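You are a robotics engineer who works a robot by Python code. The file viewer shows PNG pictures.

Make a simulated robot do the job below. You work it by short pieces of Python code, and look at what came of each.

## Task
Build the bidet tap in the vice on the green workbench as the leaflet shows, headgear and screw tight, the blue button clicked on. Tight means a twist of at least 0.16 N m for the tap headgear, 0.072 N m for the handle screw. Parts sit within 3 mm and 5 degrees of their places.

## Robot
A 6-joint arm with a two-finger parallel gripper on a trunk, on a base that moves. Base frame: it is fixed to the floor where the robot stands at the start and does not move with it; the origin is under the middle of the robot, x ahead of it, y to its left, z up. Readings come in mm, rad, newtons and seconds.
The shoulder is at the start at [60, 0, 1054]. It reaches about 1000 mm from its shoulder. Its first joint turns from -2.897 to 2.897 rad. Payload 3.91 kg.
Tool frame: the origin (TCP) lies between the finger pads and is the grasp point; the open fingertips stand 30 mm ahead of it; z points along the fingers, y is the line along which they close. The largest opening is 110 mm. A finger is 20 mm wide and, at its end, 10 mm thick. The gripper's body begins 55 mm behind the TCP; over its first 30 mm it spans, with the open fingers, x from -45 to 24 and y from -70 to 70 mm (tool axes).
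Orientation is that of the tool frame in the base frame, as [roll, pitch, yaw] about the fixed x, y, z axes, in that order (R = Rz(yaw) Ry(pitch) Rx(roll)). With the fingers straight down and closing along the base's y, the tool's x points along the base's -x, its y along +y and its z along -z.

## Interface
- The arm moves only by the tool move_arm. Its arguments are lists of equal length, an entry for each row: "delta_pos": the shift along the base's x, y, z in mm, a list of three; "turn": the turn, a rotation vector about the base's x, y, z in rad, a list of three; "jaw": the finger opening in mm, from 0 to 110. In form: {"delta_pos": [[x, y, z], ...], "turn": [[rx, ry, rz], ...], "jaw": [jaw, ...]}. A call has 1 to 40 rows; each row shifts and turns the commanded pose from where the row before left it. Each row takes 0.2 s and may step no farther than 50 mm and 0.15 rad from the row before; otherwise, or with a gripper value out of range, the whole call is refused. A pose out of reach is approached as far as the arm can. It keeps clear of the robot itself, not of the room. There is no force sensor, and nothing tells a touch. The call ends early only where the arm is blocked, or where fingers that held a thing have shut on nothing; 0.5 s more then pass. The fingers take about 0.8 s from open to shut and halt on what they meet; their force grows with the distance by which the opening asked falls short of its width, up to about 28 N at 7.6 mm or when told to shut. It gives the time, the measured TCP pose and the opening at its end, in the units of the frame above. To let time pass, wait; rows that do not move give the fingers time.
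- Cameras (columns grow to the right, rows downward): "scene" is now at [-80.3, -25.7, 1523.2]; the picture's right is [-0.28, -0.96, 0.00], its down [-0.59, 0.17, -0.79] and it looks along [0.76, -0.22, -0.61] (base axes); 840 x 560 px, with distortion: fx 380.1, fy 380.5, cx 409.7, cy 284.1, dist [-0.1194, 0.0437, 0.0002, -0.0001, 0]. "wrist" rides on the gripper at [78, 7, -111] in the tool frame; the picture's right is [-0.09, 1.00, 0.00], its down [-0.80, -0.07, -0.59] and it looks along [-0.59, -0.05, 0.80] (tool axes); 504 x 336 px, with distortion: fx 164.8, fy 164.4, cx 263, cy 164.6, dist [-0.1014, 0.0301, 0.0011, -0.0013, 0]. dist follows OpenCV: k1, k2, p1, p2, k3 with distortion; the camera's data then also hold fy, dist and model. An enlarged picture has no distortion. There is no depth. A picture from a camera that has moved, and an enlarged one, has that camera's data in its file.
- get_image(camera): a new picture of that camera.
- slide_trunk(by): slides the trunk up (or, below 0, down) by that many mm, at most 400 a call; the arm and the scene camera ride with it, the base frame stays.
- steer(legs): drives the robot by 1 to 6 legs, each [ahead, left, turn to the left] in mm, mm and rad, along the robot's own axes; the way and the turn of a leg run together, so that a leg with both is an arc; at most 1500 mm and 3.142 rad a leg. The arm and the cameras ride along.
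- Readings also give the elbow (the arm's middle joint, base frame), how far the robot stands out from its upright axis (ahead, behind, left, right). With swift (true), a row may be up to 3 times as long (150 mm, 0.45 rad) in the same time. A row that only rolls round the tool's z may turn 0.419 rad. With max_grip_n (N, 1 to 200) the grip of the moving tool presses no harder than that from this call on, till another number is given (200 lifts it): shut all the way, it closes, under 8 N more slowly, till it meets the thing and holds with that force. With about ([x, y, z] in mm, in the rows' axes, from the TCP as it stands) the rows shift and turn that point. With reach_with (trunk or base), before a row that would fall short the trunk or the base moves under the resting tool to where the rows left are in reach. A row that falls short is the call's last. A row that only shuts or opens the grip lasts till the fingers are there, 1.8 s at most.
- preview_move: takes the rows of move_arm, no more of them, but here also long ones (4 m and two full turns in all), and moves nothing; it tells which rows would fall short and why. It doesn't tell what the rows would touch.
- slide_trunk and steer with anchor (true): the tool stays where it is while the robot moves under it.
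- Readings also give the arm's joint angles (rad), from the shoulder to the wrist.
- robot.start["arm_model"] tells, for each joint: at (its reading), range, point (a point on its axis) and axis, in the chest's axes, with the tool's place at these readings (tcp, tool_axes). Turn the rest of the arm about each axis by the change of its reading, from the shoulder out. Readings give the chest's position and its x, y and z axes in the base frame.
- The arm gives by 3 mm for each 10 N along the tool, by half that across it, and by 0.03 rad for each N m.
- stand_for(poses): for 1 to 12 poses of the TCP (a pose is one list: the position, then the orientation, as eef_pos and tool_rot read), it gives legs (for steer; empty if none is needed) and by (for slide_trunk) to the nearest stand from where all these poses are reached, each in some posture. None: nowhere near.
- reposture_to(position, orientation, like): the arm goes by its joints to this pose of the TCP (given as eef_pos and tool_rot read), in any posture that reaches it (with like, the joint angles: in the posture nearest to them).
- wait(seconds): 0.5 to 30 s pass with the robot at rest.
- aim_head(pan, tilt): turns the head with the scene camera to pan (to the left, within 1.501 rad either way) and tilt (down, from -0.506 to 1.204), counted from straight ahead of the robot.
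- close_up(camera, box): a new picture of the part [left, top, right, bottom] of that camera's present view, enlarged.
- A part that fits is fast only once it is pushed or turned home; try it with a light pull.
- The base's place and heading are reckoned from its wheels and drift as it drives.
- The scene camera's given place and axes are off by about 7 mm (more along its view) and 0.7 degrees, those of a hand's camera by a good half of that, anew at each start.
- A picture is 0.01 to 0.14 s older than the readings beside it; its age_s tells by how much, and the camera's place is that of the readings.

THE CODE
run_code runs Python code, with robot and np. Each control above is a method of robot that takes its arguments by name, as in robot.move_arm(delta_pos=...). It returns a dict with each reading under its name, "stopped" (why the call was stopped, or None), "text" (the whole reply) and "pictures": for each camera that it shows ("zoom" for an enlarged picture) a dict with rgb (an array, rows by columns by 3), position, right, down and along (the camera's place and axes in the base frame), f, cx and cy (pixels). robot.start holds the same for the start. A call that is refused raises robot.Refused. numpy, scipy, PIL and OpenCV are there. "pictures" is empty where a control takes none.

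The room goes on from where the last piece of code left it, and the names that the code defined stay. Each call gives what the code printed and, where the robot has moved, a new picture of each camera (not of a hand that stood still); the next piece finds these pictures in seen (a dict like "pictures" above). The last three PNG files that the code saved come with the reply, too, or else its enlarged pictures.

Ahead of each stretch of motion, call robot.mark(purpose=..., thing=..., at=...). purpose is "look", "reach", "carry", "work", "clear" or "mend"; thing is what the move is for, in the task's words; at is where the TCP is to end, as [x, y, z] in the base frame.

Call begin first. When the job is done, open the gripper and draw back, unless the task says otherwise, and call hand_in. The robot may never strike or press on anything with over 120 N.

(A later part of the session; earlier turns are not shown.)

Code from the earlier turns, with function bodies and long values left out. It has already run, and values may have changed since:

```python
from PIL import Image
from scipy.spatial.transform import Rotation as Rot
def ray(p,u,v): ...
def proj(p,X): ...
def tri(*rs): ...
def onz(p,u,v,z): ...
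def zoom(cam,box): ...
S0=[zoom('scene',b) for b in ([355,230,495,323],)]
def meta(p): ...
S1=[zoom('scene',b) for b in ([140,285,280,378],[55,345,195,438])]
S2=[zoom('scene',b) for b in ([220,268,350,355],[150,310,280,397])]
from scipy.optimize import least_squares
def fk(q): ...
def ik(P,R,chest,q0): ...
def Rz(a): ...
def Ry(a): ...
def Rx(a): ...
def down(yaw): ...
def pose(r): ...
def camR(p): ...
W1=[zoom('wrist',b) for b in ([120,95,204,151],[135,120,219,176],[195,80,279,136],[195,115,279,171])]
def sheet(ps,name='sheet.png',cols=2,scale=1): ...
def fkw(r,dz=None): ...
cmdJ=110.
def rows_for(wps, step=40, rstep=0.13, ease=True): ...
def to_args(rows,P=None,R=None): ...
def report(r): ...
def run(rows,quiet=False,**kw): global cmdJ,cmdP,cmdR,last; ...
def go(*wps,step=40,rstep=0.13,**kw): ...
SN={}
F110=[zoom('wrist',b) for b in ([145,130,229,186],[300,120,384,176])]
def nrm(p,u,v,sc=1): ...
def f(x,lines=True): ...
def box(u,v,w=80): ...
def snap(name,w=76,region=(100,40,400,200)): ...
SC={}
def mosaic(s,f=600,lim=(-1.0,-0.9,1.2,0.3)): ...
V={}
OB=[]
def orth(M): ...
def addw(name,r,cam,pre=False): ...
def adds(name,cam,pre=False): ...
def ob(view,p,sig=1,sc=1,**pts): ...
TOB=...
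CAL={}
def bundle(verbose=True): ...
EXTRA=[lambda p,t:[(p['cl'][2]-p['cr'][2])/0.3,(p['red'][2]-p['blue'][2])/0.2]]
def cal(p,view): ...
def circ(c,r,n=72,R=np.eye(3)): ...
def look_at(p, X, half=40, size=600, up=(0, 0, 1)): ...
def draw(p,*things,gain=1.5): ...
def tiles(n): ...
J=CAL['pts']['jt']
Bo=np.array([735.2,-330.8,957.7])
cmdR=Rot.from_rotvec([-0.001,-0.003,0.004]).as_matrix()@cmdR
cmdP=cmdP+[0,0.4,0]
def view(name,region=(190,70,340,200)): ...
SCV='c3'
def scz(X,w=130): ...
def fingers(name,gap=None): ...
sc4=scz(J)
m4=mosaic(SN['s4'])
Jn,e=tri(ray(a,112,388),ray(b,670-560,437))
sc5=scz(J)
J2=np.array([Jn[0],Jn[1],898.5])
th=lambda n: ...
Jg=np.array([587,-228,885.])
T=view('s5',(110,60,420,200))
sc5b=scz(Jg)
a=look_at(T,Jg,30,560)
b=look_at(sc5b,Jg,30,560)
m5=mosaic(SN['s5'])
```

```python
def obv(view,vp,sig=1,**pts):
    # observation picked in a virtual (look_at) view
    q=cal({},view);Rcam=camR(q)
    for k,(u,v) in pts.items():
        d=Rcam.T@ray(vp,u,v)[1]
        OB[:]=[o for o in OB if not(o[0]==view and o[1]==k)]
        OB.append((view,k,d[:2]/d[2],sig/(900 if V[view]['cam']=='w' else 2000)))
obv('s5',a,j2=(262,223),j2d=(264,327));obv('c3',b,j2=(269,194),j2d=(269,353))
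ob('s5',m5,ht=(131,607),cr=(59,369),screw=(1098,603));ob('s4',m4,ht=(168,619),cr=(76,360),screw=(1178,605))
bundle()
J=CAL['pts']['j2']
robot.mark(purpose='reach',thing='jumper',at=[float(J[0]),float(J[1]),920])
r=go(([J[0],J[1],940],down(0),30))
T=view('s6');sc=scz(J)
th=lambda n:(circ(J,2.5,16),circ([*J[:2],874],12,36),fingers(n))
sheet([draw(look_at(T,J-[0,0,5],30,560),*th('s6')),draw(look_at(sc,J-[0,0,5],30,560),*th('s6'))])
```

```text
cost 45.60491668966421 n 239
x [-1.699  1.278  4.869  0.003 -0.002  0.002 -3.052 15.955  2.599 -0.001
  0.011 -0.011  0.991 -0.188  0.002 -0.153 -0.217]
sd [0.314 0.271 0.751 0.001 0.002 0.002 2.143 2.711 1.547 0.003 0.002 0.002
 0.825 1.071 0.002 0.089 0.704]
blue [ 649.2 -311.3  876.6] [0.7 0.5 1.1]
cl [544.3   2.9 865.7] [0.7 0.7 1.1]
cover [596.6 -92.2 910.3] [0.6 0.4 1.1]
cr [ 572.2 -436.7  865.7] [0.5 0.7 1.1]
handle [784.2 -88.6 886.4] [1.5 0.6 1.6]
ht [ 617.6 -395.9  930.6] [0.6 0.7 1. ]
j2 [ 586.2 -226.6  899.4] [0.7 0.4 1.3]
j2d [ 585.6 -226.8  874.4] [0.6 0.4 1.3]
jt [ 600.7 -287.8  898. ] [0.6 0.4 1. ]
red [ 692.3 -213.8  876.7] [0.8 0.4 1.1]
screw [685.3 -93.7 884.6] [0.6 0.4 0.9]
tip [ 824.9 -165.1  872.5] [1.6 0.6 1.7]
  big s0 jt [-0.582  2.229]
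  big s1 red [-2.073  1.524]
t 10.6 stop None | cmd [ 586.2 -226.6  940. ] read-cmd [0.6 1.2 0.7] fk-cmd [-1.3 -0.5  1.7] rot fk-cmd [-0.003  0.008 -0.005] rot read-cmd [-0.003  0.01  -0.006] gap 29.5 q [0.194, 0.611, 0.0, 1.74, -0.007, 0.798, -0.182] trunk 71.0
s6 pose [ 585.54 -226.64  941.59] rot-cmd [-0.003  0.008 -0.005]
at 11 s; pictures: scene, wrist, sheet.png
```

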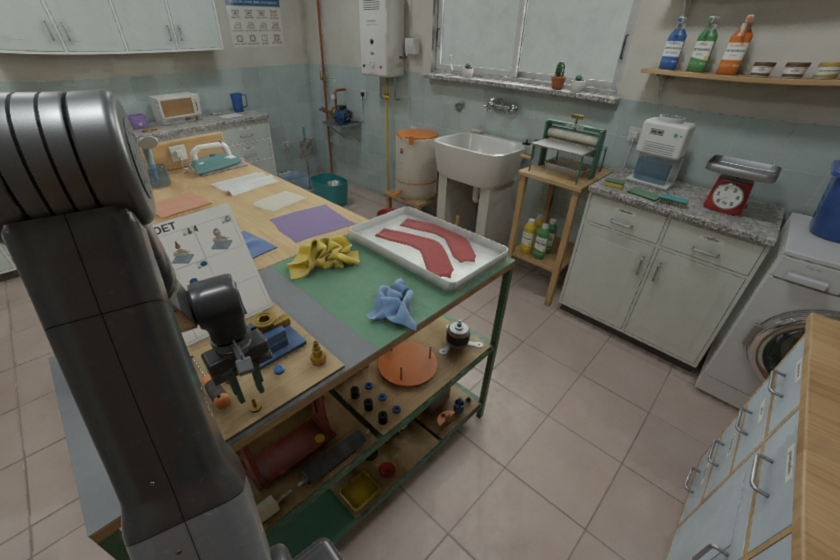

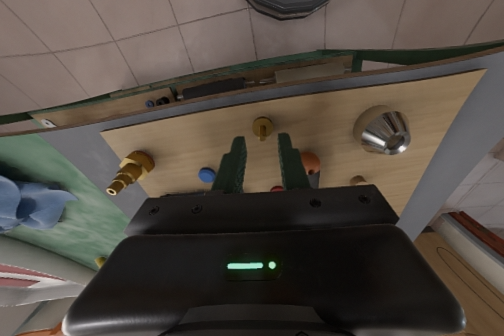

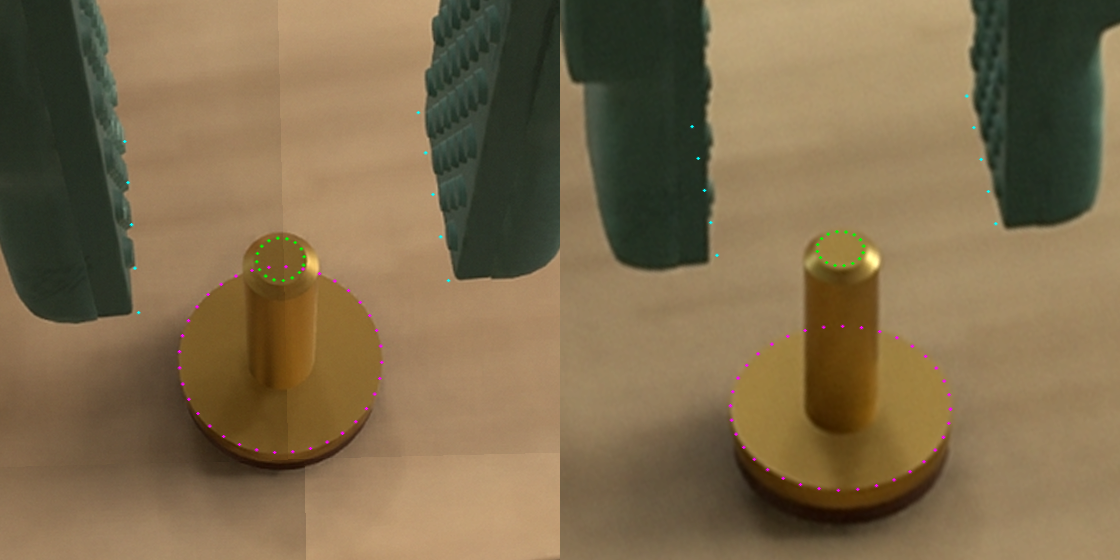

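```python
a=look_at(T,J-[0,0,5],30,560);b=look_at(sc,J-[0,0,5],30,560)
def tob(view,tv,vp,sx,y,u,v,sig=1):
    d=camR(cal({},view)).T@ray(vp,u,v)[1];TOB.append((view,tv,sx,y,d[:2]/d[2],sig/(900 if V[view]['cam']=='w' else 2000)))
obv('s6',a,j2=(280.5,259),j2d=(280,361))
tob('s6','s6',a,1,14.8,132,314);tob('s6','s6',a,1,-14.8,456,279);tob('c3','s6',b,1,14.8,709-560,262);tob('c3','s6',b,1,-14.8,1006-560,227)
r=go(([J[0]+0.3,J[1],919.5],down(0),22,11),([J[0]+0.3,J[1],919.5],down(0),0),max_grip_n=15)
T=view('s7');sc=scz(J)
a=look_at(T,J-[0,0,10],25,560);b=look_at(sc,J-[0,0,10],25,560)
sheet([draw(a,*th('s7')),draw(b,*th('s7'))])
```

```text
t 12.2 stop None | cmd [ 586.5 -226.6  919.5] read-cmd [0.4 0.8 0.4] fk-cmd [-0.7  0.7  1.1] rot fk-cmd [ 0.002  0.003 -0.005] rot read-cmd [ 0.004  0.006 -0.006] gap 7.0 q [0.194, 0.654, 0.0, 1.751, 0.002, 0.74, -0.188] trunk 71.0
s7 pose [ 586.21 -225.93  920.47] rot-cmd [ 0.003  0.004 -0.005]
at 12 s; pictures: scene, wrist, sheet.png
```

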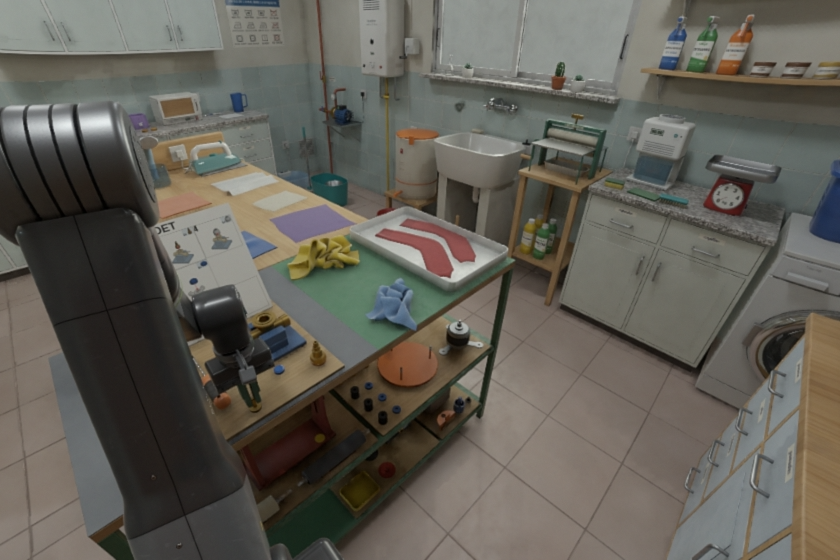

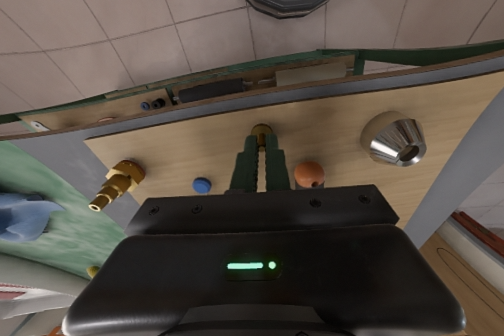

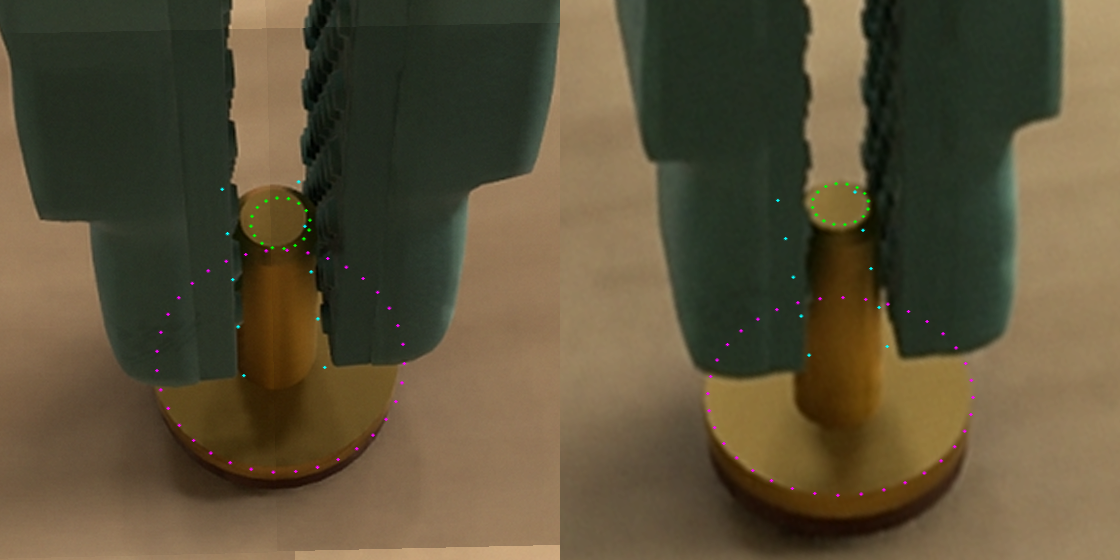

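```python
from scipy.special import comb
def arc(ctrl,R,jaw,step=42,rstep=0.14,P0=None,Rs=None,rspan=(0,1),jspan=0.0,rv=None,j0=None):
    P0=cmdP if P0 is None else np.array(P0,float);Rs=cmdR if Rs is None else Rs;j0=cmdJ if j0 is None else j0
    C=np.array([P0]+[np.array(c,float) for c in ctrl]);n=len(C)-1;t=np.linspace(0,1,400)
    B=sum(comb(n,k)*(t**k*(1-t)**(n-k))[:,None]*C[k] for k in range(n+1))
    L=np.r_[0,np.cumsum(np.linalg.norm(np.diff(B,axis=0),axis=1))];s=L/L[-1]
    rv=Rot.from_matrix(R@Rs.T).as_rotvec() if rv is None else np.array(rv,float)
    fr=np.clip((s-rspan[0])/(rspan[1]-rspan[0]),0,1)
    cost=np.r_[0,np.cumsum(np.maximum(np.diff(L)/(step*np.clip(0.35+np.minimum(L[1:],L[-1]-L[1:])/50,0,1)),np.diff(fr)*np.linalg.norm(rv)/rstep))]
    N=int(np.ceil(cost[-1]));out=[]
    for k in range(1,N+1):
        c=cost[-1]*k/N;p=np.array([np.interp(c,cost,B[:,i]) for i in range(3)])
        out.append((p,Rot.from_rotvec(rv*np.interp(c,cost,fr)).as_matrix()@Rs,jaw if np.interp(c,cost,s)>jspan else j0))
    return out
tob('s7','s7',a,1,3.5,237,376);tob('s7','s7',a,1,-3.5,333,366);tob('c3','s7',b,1,3.5,803-560,368);tob('c3','s7',b,1,-3.5,902-560,357)
robot.mark(purpose='carry',thing='jumper',at=[735,-331,996])
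r=run(arc([[586,-227,1050],[700,-306,1060],[735.2,-330.8,1034]],down(0),0))
T=view('s8',(150,50,380,200));sc=scz(Bo)
def toolpt(name,x):
    P,R=CAL['tools'].get(name,(V[name]['P'],V[name]['R']));return P+np.array(x,float)@R.T
a=look_at(T,Bo+[0,0,12],36,750);b=look_at(sc,Bo+[0,0,22],45,750)
th=lambda n:(circ(Bo,13,36),circ(Bo+[0,0,0.8],28,48),fingers(n),toolpt(n,circ([0,0,46.3],12,36)))
sheet([draw(a,*th('s8')),draw(b,*th('s8'))])
```

```text
t 14.3 stop None | cmd [ 735.2 -330.8 1034. ] read-cmd [-0.9 -1.8 -1.4] fk-cmd [-2.4 -0.1  1.1] rot fk-cmd [ 0.002  0.006 -0.003] rot read-cmd [ 0.004  0.006 -0.006] gap 7.0 q [0.319, 0.799, 0.0, 1.059, 0.0, 1.29, -0.314] trunk 71.0
s8 pose [ 733.36 -331.34 1034.4 ] rot-cmd [ 0.003  0.006 -0.004]
at 14 s; pictures: scene, wrist, sheet.png
```

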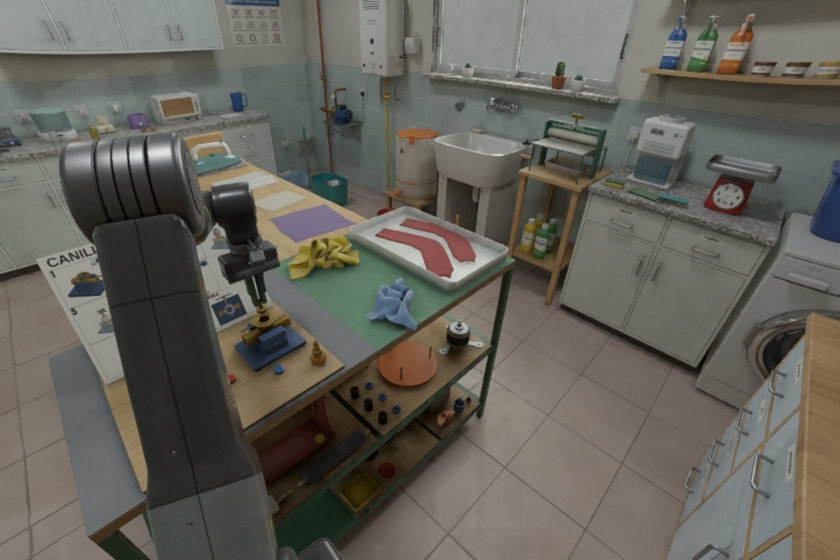

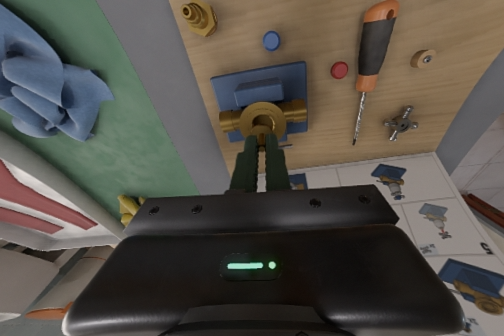

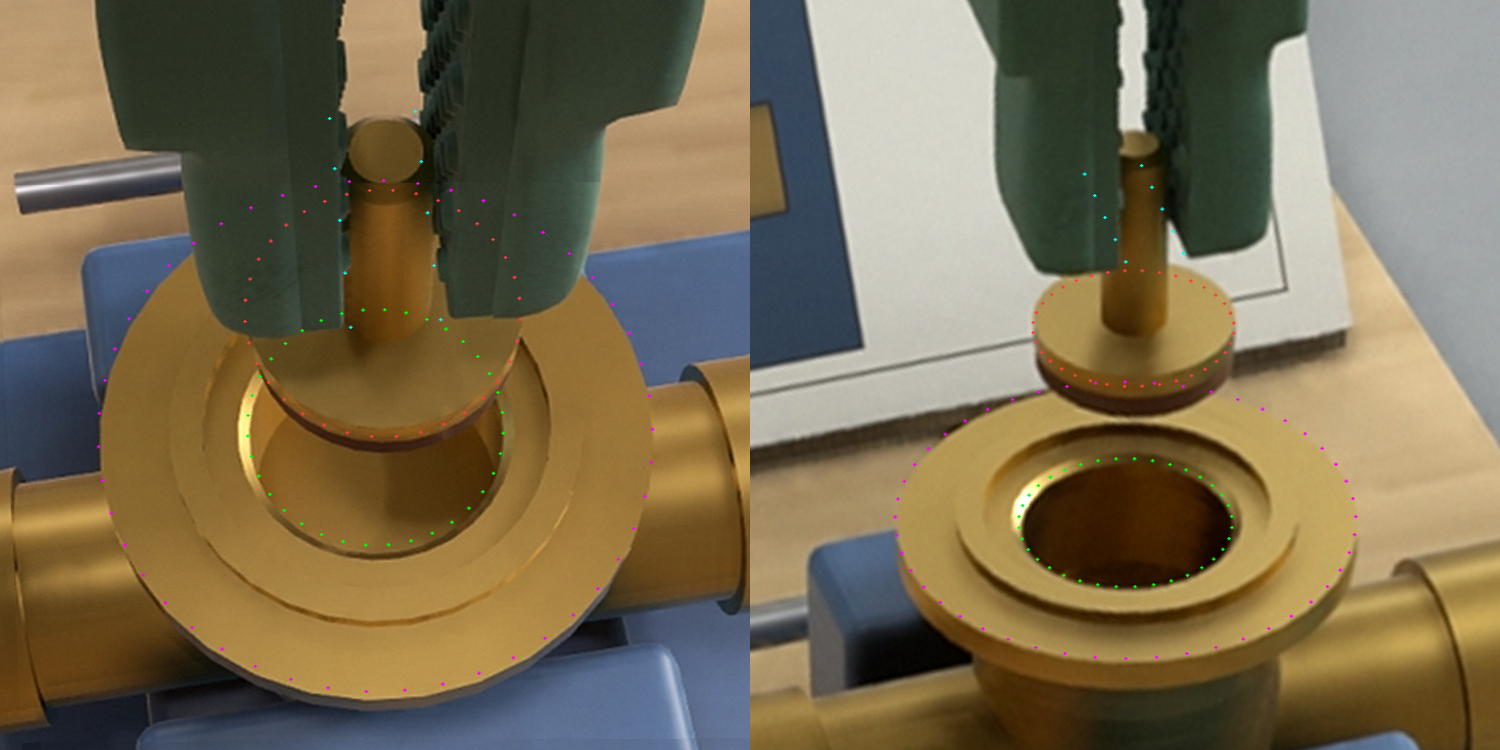

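```python
from scipy.ndimage import map_coordinates, gaussian_filter
def fitc(p,c,r,w=1.0,ang=None,fixr=False,n=120,sign=0):
    # horizontal circle fitted to edges; ang = list of (lo,hi) degrees in base frame
    im=gaussian_filter(p['rgb'].astype(float),(1.2,1.2,0));c=np.array(c,float).copy()
    A=np.linspace(-180,180,n,endpoint=False)
    if ang: A=np.concatenate([np.arange(lo,hi,360/n) for lo,hi in ang])
    A=np.radians(A);E=[];Wt=[];s=np.linspace(-w,w,41)
    for t in A:
        X=c+np.outer(r+s,[np.cos(t),np.sin(t),0]);u=proj(p,X)
        v=np.stack([map_coordinates(im[...,k],[u[:,1],u[:,0]],order=1) for k in range(3)],1)
        g=np.linalg.norm(np.gradient(v,axis=0),axis=1)
        if sign: g=g*(np.sign(np.gradient(v.sum(1)))==sign)
        i=np.argmax(g)
        if 0<i<40: E.append(X[i]);Wt.append(g[i])
    E=np.array(E);Wt=np.sqrt(np.minimum(np.array(Wt)/np.median(Wt),1))
    f=lambda x:Wt*(np.hypot(E[:,0]-x[0],E[:,1]-x[1])-(r if fixr else x[2]))
    s=least_squares(f,[c[0],c[1],r],loss='soft_l1',f_scale=0.1);s=least_squares(f,s.x,loss='cauchy',f_scale=0.1)
    return np.array([s.x[0],s.x[1],c[2]]),s.x[2],float(np.median(np.abs(s.fun))),E
def obx(view,k,X,sig=1):
    q=cal({},view);d=camR(q).T@(np.array(X)-q['position'])
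    OB[:]=[o for o in OB if not(o[0]==view and o[1]==k)];OB.append((view,k,d[:2]/d[2],sig/(900 if V[view]['cam']=='w' else 2000)))
ims=[]
for vn,p,ang in [('s8',T,[(60,125),(235,300)]),('c3',sc,None),('c2',cal(S2[0],'c2'),None),('c1',cal(S1[0],'c1'),None),('c0',cal(S0[0],'c0'),None),('s1',cal(F110[0],'s1'),[(-230,-40)]),('s2',tiles('s2'),[(-215,-60)])]:
    a=look_at(p,Bo,32,480)
    if vn=='s8': c,r_,e,E=fitc(a,Bo+[-.4,0,0.8],27.8,0.7,[(55,305)])
    else: c,r_,e,E=fitc(a,Bo+[0,0,0.8],28,1.3,ang)
    print(vn,c,r_,e);obx(vn,'flange',c,0.7);ims.append(draw(a,E,circ(c,r_,36)))
a=look_at(T,toolpt('s8',[0,0,46.3]),16,480);c,r_,e,E=fitc(a,toolpt('s8',[-.5,0,46.3]),11.9,0.6,[(110,250)]);print('jumper disc in tool',V['s8']['R'].T@(c-V['s8']['P']),r_,e);ims.append(draw(a,E))
sheet(ims,cols=4)
ims=[];vv={}
for k in ('blue','red','screw','handle','tip'):
    vv[k]=look_at([cal(zoom('wrist',box(*proj(cal(SN['s8']['full'],'s8'),CAL['pts'][k]),76)),'s8')],CAL['pts'][k],14,400);ims.append(draw(vv[k],[CAL['pts'][k]],gain=2))
sheet(ims,'b.png',cols=3)
T=view('s8',(150,0,450,200))
```

```text
s8 [ 734.297 -330.805  958.5  ] 27.879634347886586 0.03233979151004007
c3 [ 734.441 -330.797  958.5  ] 28.025290708041844 0.055715383727996504
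c2 [ 733.973 -330.53   958.5  ] 27.95940010133023 0.05994411048275694
c1 [ 734.154 -330.701  958.5  ] 27.95315494873225 0.06848806391279826
c0 [ 733.623 -330.413  958.5  ] 27.938706016936138 0.07054071636116532
s1 [ 734.419 -330.288  958.5  ] 27.783600541370202 0.04973545170374377
s2 [ 734.348 -330.605  958.5  ] 27.72768692645383 0.04271177147182925
jumper disc in tool [-1.156 -0.398 46.295] 12.342592716317148 0.05203203388097527
s8 pose [ 733.36 -331.34 1034.4 ] rot-cmd [ 0.003  0.006 -0.004]
at 14 s; pictures: sheet.png, b.png
```

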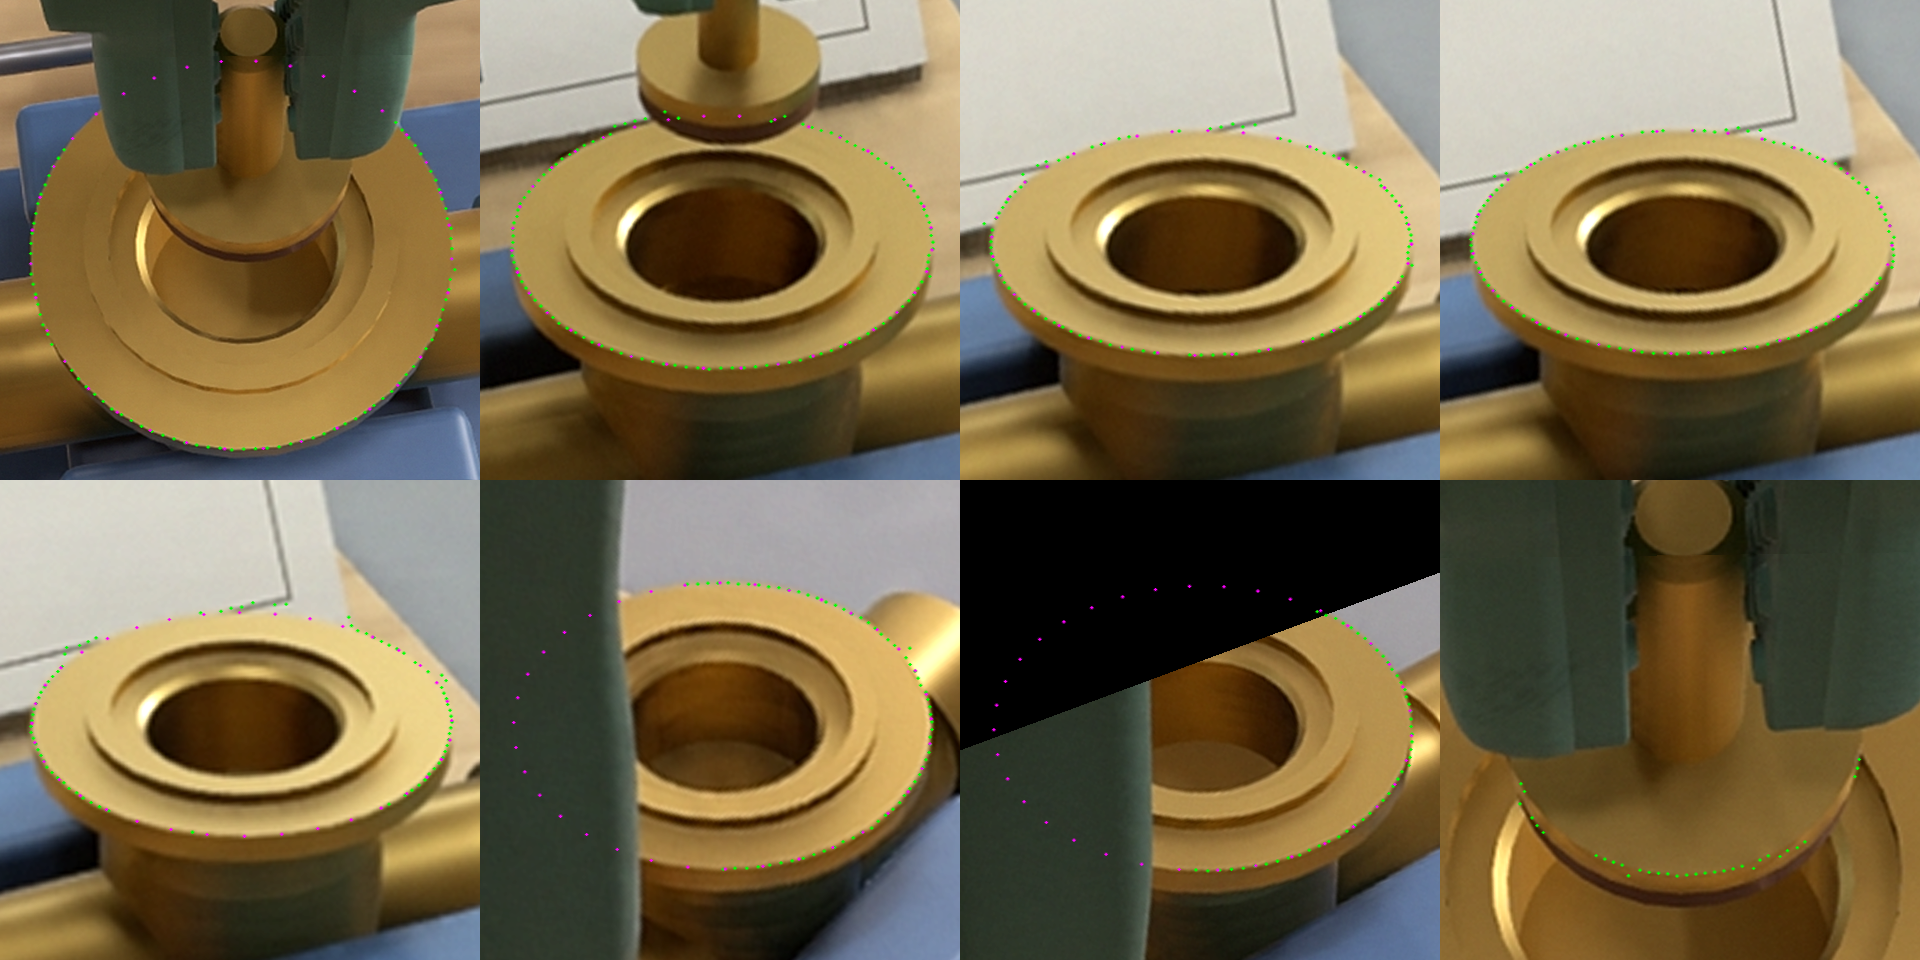

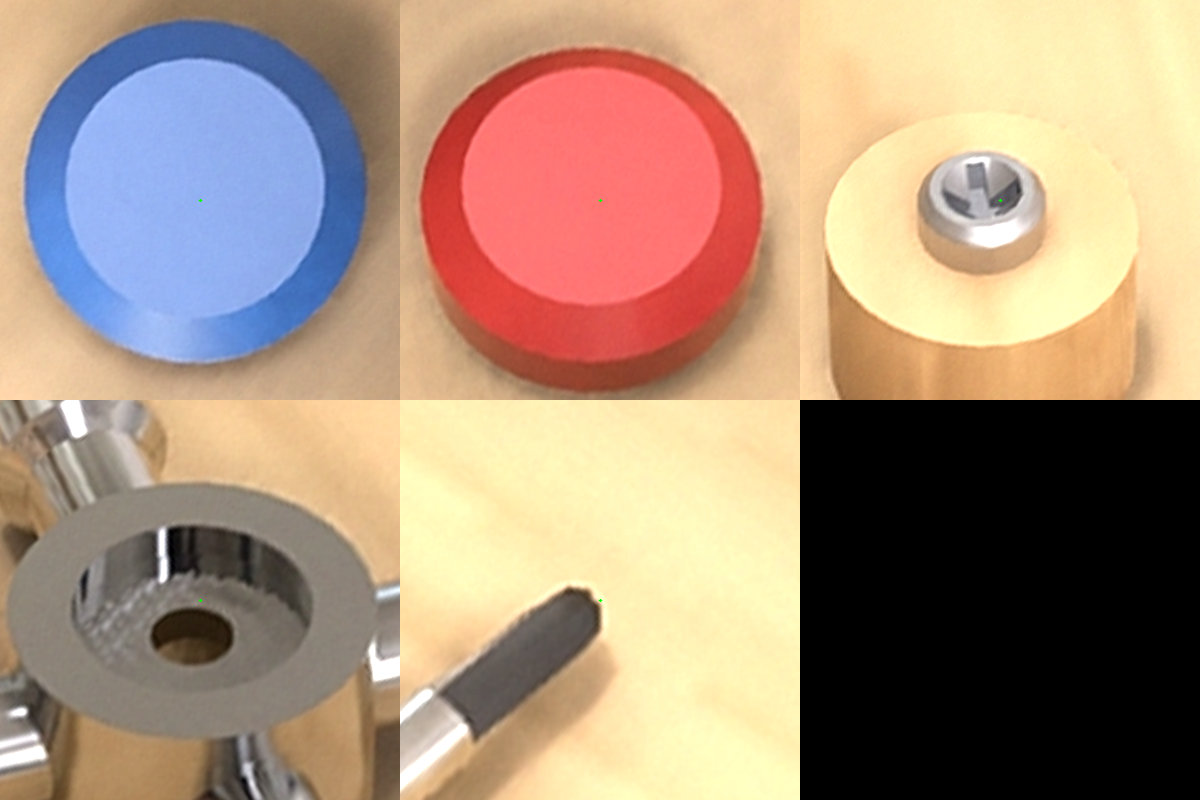

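```python
for k,uv in dict(blue=(195,188),red=(191.5,186),screw=(181.5,189)).items(): obv('s8',vv[k],**{k:uv})
OB[:]=[o for o in OB if o[1]!='tip']
obv('s8',vv['handle'],sig=2,handle=(192,208))
OB[:]=[(v,k,n,s*(2 if k=='handle' and v!='s8' else 1)) for v,k,n,s in OB]
# refine button centres automatically in every view
for vn,p in [('s1',[cal(w,'s1') for w in W1]),('s2',tiles('s2')),('s3',tiles('s3')),('c3',cal(SC['s3'][0],'c3')),('c2',cal(S2[0],'c2')),('c1',cal(S1[0],'c1')),('c0',cal(S0[0],'c0')),('s7',tiles('s7')),('s6',tiles('s6'))]:
    for k in ('blue','red'):
        if k=='red' and vn in('s6','s7'): continue
        a=look_at(p,CAL['pts'][k],16,400);c,r_,e,E=fitc(a,CAL['pts'][k],9,1.3)
        print(vn,k,c.round(2),round(r_,2),round(e,3))
        if abs(r_-9)<0.25 and e<0.09: obx(vn,k,c,0.7)
TOB[:]=[(v,tv,sx,y+np.sign(y)*0.65,n,s) for v,tv,sx,y,n,s in TOB]
EXTRA.append(lambda p,t:[(p['j2'][2]-p['jt'][2])/0.2,(p['j2'][0]-p['j2d'][0])/0.1,(p['j2'][1]-p['j2d'][1])/0.1])
bundle()
print(CAL['tools']['s8'][0],Rot.from_matrix(CAL['tools']['s8'][1]@cmdR.T).as_rotvec())
def intool(n,X):
    P,R=CAL['tools'].get(n,(V[n]['P'],V[n]['R']));return (np.array(X)-P)@R
X=toolpt('s8',[-.5,0,46.3]);rs=[]
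for p,ang in ((tiles('s8'),[(110,250)]),(cal(sc,'c3'),[(50,290)])):
    a=look_at(p,X,16,480);c,r_,e,E=fitc(a,X,12,1.0,ang,fixr=True);print(intool('s8',c),e);rs.append(ray(a,*proj(a,c)))
print(intool('s8',tri(*rs)[0]),'bore in tool',intool('s8',CAL['pts']['flange']))
```

```text
s1 blue [ 650.11 -312.25  876.6 ] 9.04 0.038
s1 red [ 693.78 -214.46  876.67] 9.06 0.05
s2 blue [ 650.34 -312.08  876.6 ] 9.07 0.031
s2 red [ 693.71 -213.88  876.67] 9.05 0.031
s3 blue [ 650.6  -311.77  876.6 ] 9.07 0.02
s3 red [ 694.29 -213.24  876.67] 9.06 0.055
c3 blue [ 651.35 -311.73  876.6 ] 9.03 0.049
c3 red [ 694.69 -213.68  876.67] 9.01 0.065
c2 blue [ 651.42 -311.83  876.6 ] 9.03 0.104
c2 red [ 693.49 -213.53  876.67] 9.15 0.371
c1 blue [ 650.37 -311.59  876.6 ] 9.14 0.373
c1 red [ 692.73 -213.86  876.67] 9.51 0.431
c0 blue [ 651.36 -311.96  876.6 ] 9.05 0.133
c0 red [ 693.39 -213.84  876.67] 9.04 0.317
s7 blue [ 649.67 -311.59  876.6 ] 9.06 0.411
s6 blue [ 650.75 -312.41  876.6 ] 9.11 0.027
cost 52.207518058826246 n 292
x [-0.675  1.484  3.325  0.003 -0.003  0.003 -4.084 16.512  2.228  0.001
  0.012 -0.011  1.491 -0.327  0.001 -0.012 -0.213]
sd [0.277 0.219 0.743 0.001 0.002 0.001 1.917 2.511 1.361 0.003 0.002 0.002
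 0.811 1.031 0.001 0.082 0.702]
blue [ 648.5 -311.1  880.1] [0.4 0.3 0.9]
cl [543.5   2.6 868.6] [0.6 0.6 1. ]
cover [595.5 -92.3 913.2] [0.6 0.4 1. ]
cr [ 570.9 -435.7  868.6] [0.5 0.5 1. ]
flange [ 733.9 -330.8  960.1] [0.6 0.4 0.9]
handle [783.7 -89.2 888.2] [0.8 0.6 1.1]
ht [ 616.1 -394.9  933.4] [0.5 0.5 0.9]
j2 [ 585.4 -226.5  901.2] [0.4 0.3 0.9]
j2d [ 585.3 -226.5  875.1] [0.4 0.3 1. ]
jt [ 599.1 -287.2  901.2] [0.5 0.3 0.9]
red [ 691.9 -213.6  880.1] [0.5 0.3 0.9]
screw [684.1 -94.  887.3] [0.5 0.4 0.9]
  big s0 blue [-1.24  2.27]
  big s0 jt [-0.621  2.122]
  big c1 red [-2.462 -0.188]
[ 733.963 -331.493 1034.088] [ 0.002  0.005 -0.004]
[ 0.648 -0.054 46.306] 0.0250688373230967
[ 0.708  0.199 46.307] 0.1749530571143758
[ 0.516  0.037 46.485] bore in tool [-0.371  0.557 73.993]
at 14 s; pictures: none, as the robot has not moved
```

```python
AX=CAL['pts']['flange'].copy()
r=go((cmdP+[0.5,0.4,-19],down(0),0,10))
T=view('s9');sc=scz(AX)
def flange_in(n,ang=[(60,300)],z=None):
    a=look_at(tiles(n),AX,32,600);c,r_,e,E=fitc(a,AX,27.8,1.2,ang);c,r_,e,E=fitc(a,c,r_,0.4,ang);print('flange seen-AX',(c-AX).round(2),round(r_,2),round(e,3));return c
c=flange_in('s9');print('jumper - bore',toolpt('s9',[0.5,0,53])-c)
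a=look_at(T,AX+[0,0,5],30,700);b=look_at(sc,AX+[0,0,10],36,700)
th=lambda n:(circ(AX,28,48),fingers(n),toolpt(n,circ([0.5,0,46.4],12,36)))
sheet([draw(a,*th('s9')),draw(b,*th('s9'))])
```

```text
t 15.7 stop None | cmd [ 735.7 -330.4 1015. ] read-cmd [ 1.1 -0.5 -0.7] fk-cmd [-2.2 -0.1  1.1] rot fk-cmd [ 0.002  0.005 -0.005] rot read-cmd [ 0.003  0.005 -0.007] gap 7.0 q [0.318, 0.819, 0.0, 1.08, 0.0, 1.248, -0.311] trunk 71.0
s9 pose [ 734.29 -330.57 1015.43] rot-cmd [ 0.002  0.005 -0.005]
flange seen-AX [-0.64 -0.13  0.  ] 27.78 0.044
jumper - bore [0.227 0.435 2.34 ]
at 16 s; pictures: scene, wrist, sheet.png
```

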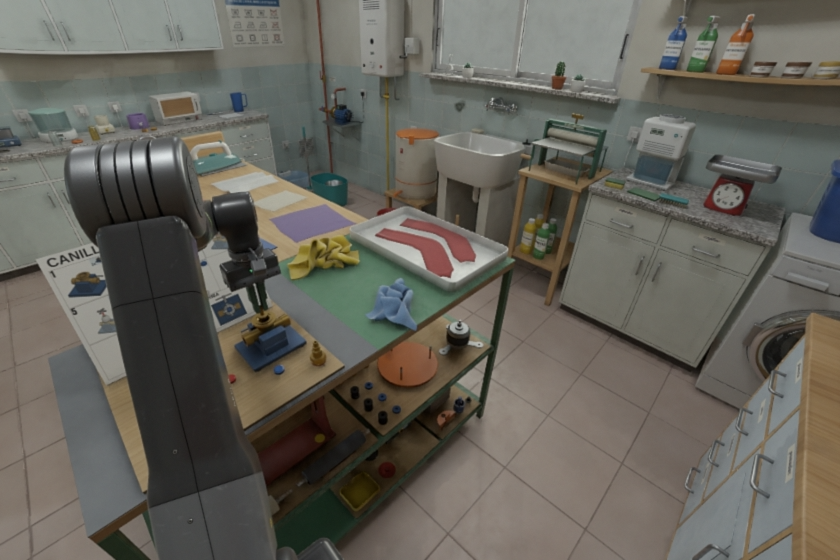

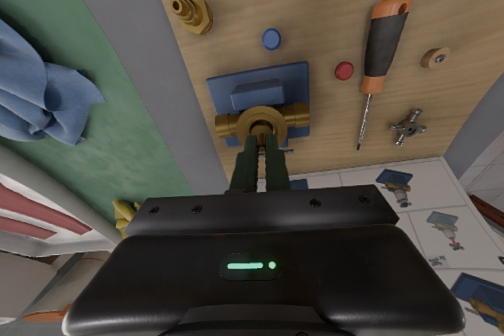

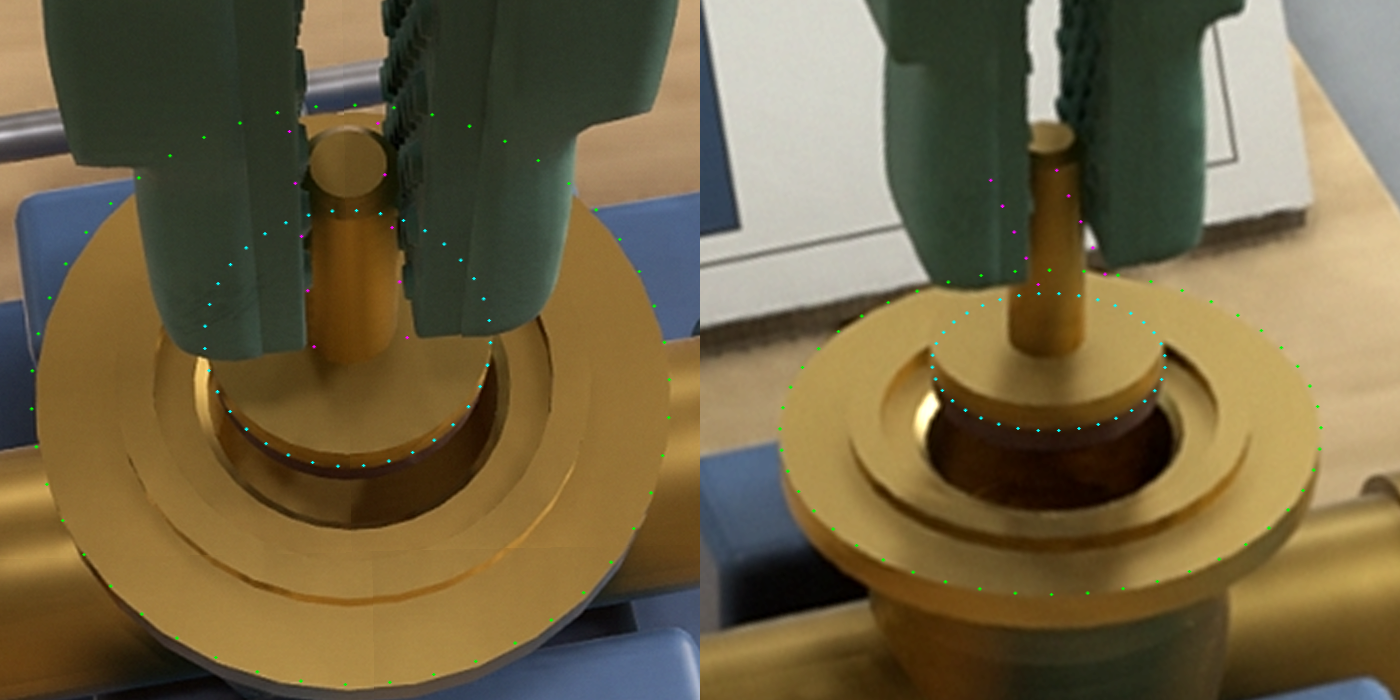

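```python
r=go((cmdP+[-0.4,-0.3,-21],down(0),0,5.3))
T=view('s10');sc=scz(AX);c=flange_in('s10',[(75,285)])
a=look_at(T,AX+[0,0,0],30,700);b=look_at(sc,AX+[0,0,5],36,700)
th=lambda n:(circ(AX,28,48),fingers(n),toolpt(n,circ([0.1,0,45],12,36)),toolpt(n,circ([0.1,0,19.3],2.7,12)))
sheet([draw(a,*th('s10')),draw(b,*th('s10'))])
```

```text
t 17.0 stop None | cmd [ 735.3 -330.7  994. ] read-cmd [-1.6 -0.4 -0.7] fk-cmd [-2.6  0.5  0.8] rot fk-cmd [ 0.002  0.005 -0.004] rot read-cmd [ 0.003  0.005 -0.007] gap 7.0 q [0.318, 0.841, 0.0, 1.105, 0.0, 1.201, -0.312] trunk 71.0
s10 pose [ 733.3  -330.37  994.37] rot-cmd [ 0.002  0.005 -0.005]
flange seen-AX [-0.78  0.19  0.  ] 27.77 0.032
at 17 s; pictures: scene, wrist, sheet.png
```

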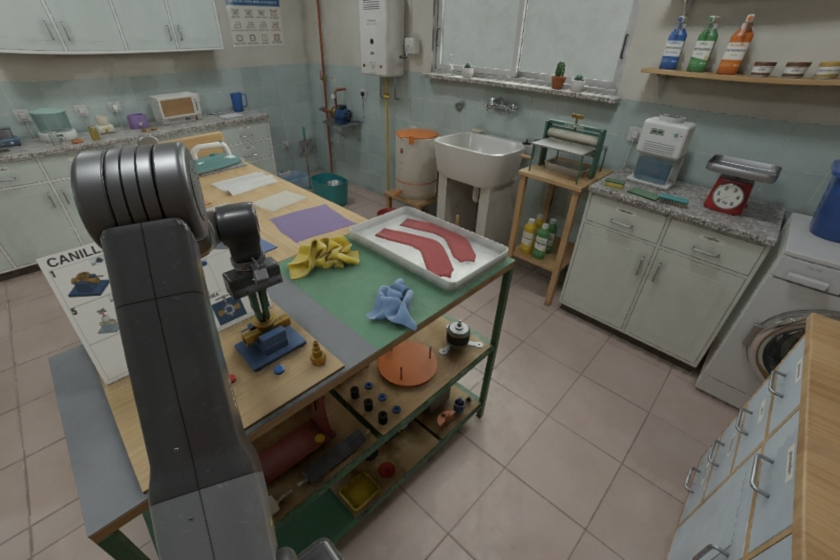

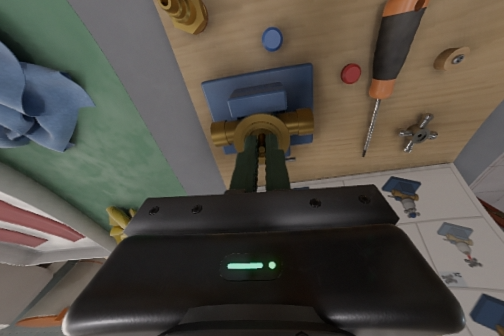

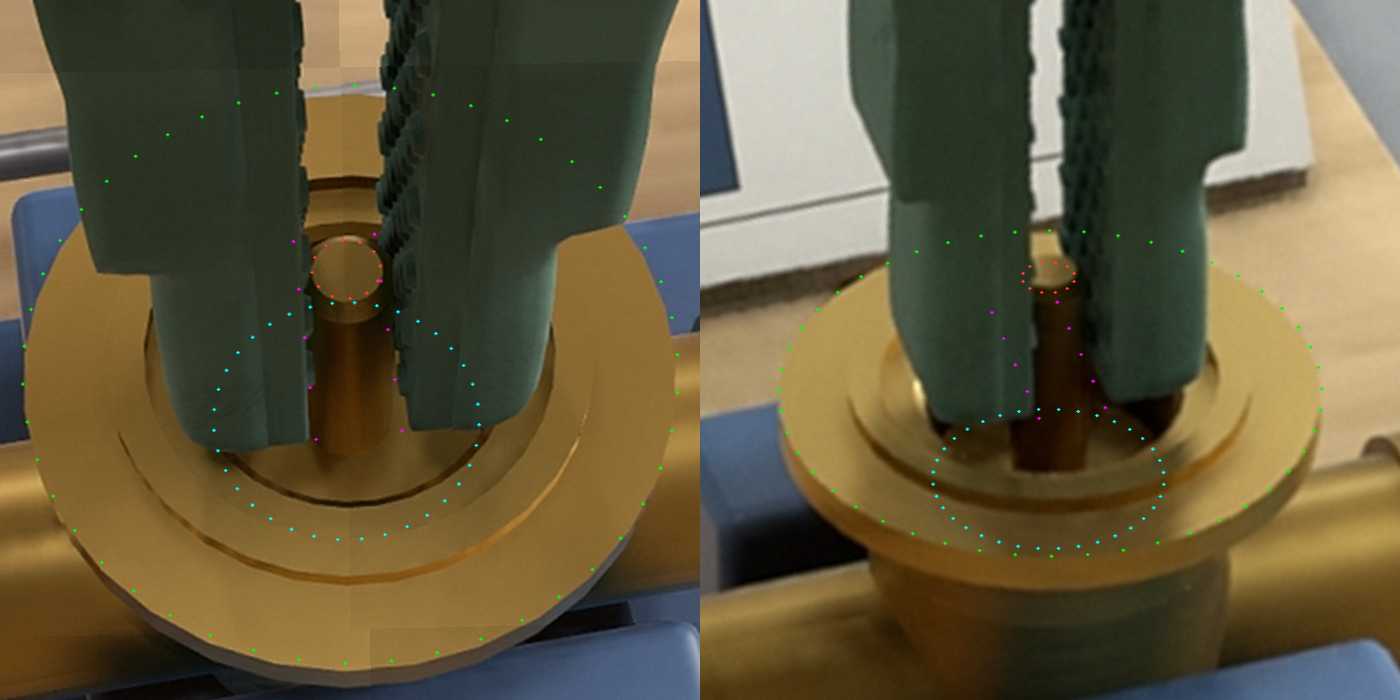

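```python
H=CAL['pts']['ht'].copy()
sch=scz(H-[0,0,30])
def hexa(c,R,a0): 
    v=circ(c,R,6,Rz(a0));return np.concatenate([v[i]+np.outer(np.linspace(0,1,5,endpoint=False),v[(i+1)%6]-v[i]) for i in range(6)])
h=lambda z:[H[0],H[1],z]
ims=[]
for p in (sch,tiles('s7'),tiles('s4'),tiles('s8')):
    a=look_at(p,H-[0,0,32],36,640)
    ims.append(draw(a,np.r_[circ(H,4.8,16),circ(h(919),8,20),circ(h(908),11,24)],circ(h(894),11,24),circ(h(894),19.6,36),circ(h(876),17,36)))
sheet(ims)
```

```text
at 17 s; pictures: sheet.png
```

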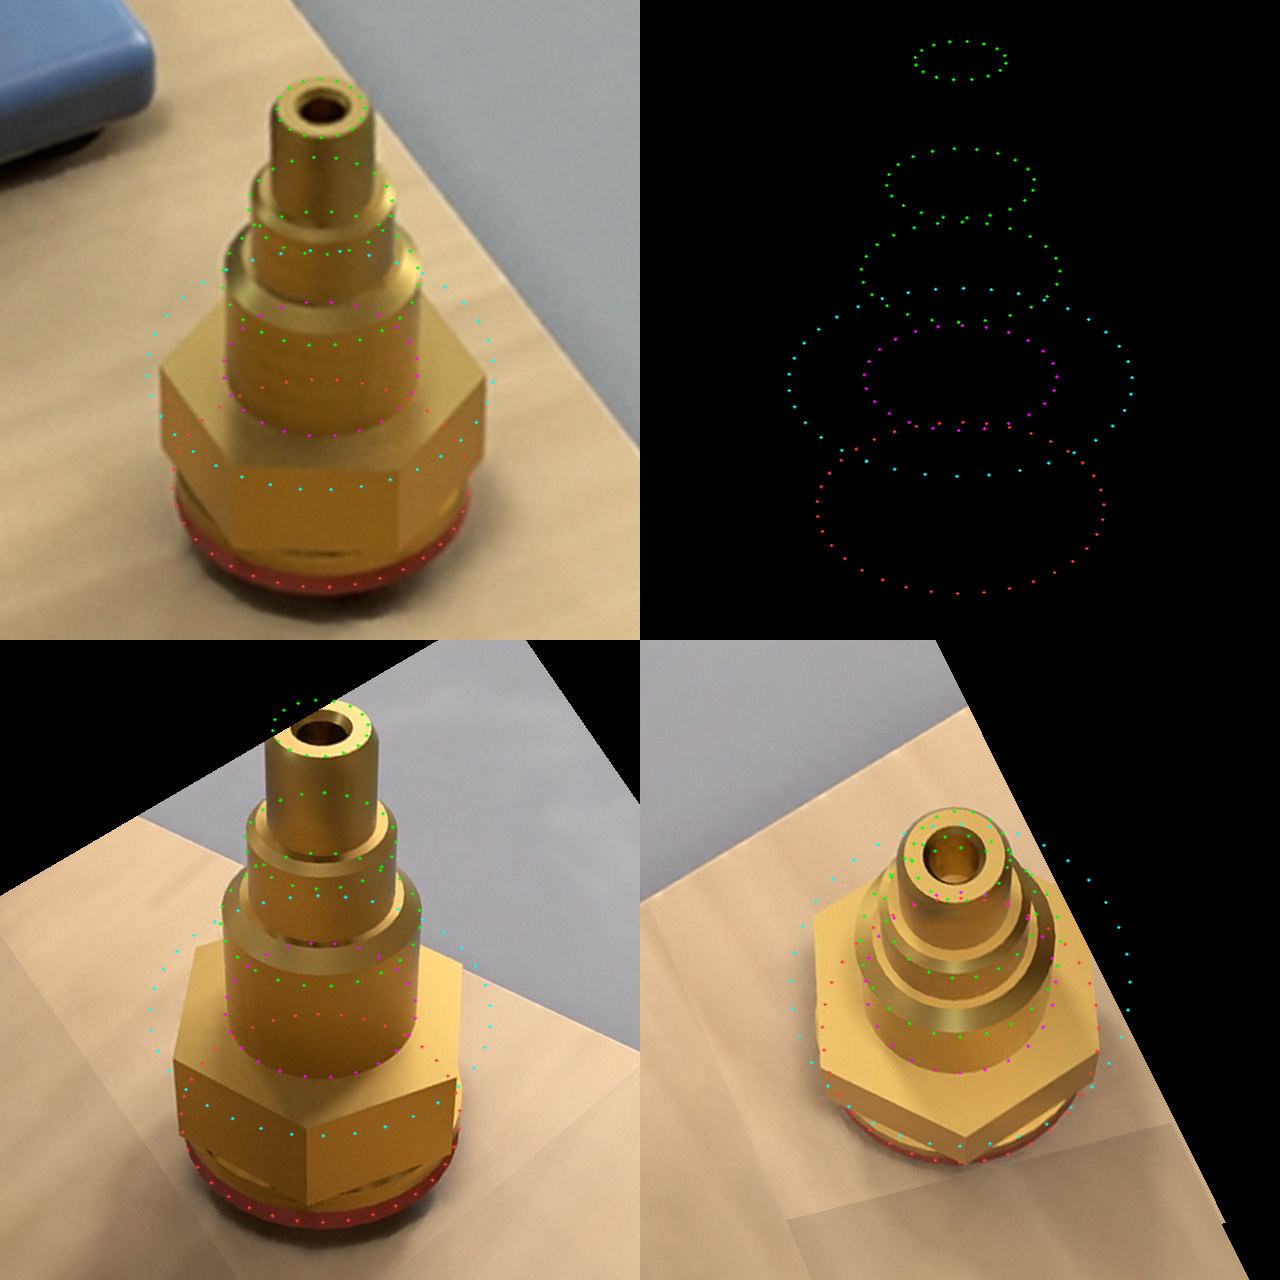

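```python
p=cmdP+[0,0,-1.4]
r=go((p,down(0),0))
robot.mark(purpose='clear',thing='jumper',at=[735,-331,1015])
r=go((p,down(0),20),(p+[0,0,22],down(0),46))
robot.mark(purpose='reach',thing='tap headgear',at=[float(H[0]),float(H[1]),925])
r=run(arc([[720,-338,1045],[616,-395,1050],[H[0]+0.8,H[1],975]],down(1.2),46))
T=view('s11',(150,40,380,200));sc=scz(H-[0,0,10]);scb=scz(AX)
a=look_at(T,H-[0,0,15],36,600);b=look_at(sc,H-[0,0,15],45,600);c=look_at(scb,AX+[0,0,5],32,600)
th=lambda n:(circ(H,4.8,16),fingers(n),circ(h(894),11,24))
sheet([draw(a,*th('s11')),draw(b,*th('s11')),draw(c,circ(AX+[0,0,14],2.7,12),circ(AX,28,48))],cols=3)
```

```text
t 17.5 stop None | cmd [ 735.3 -330.7  992.6] read-cmd [-1.2 -0.6  0.4] fk-cmd [-1.9 -0.4  2.3] rot fk-cmd [ 0.002  0.005 -0.005] rot read-cmd [ 0.003  0.005 -0.005] gap 7.0 q [0.319, 0.843, 0.0, 1.101, 0.0, 1.203, -0.312] trunk 71.0
t 18.8 stop None | cmd [ 735.3 -330.7 1014.6] read-cmd [ 0.8 -1.2  0.6] fk-cmd [-1.2 -0.2  2.4] rot fk-cmd [ 0.004  0.005 -0.006] rot read-cmd [ 0.004  0.009 -0.006] gap 46.0 q [0.319, 0.82, 0.0, 1.075, 0.002, 1.253, -0.312] trunk 71.0
t 21.1 stop None | cmd [ 616.9 -394.9  975. ] read-cmd [-1.3 -0.5 -0.2] fk-cmd [-1.9 -0.8  0.7] rot fk-cmd [-0.008  0.    -0.002] rot read-cmd [-0.007  0.001 -0.001] gap 46.0 q [0.504, 0.728, 0.0, 1.384, -0.009, 1.026, -1.695] trunk 71.0
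s11 pose [ 615.07 -395.9   975.65] rot-cmd [-0.007  0.001 -0.002]
at 21 s; pictures: scene, wrist, sheet.png
```

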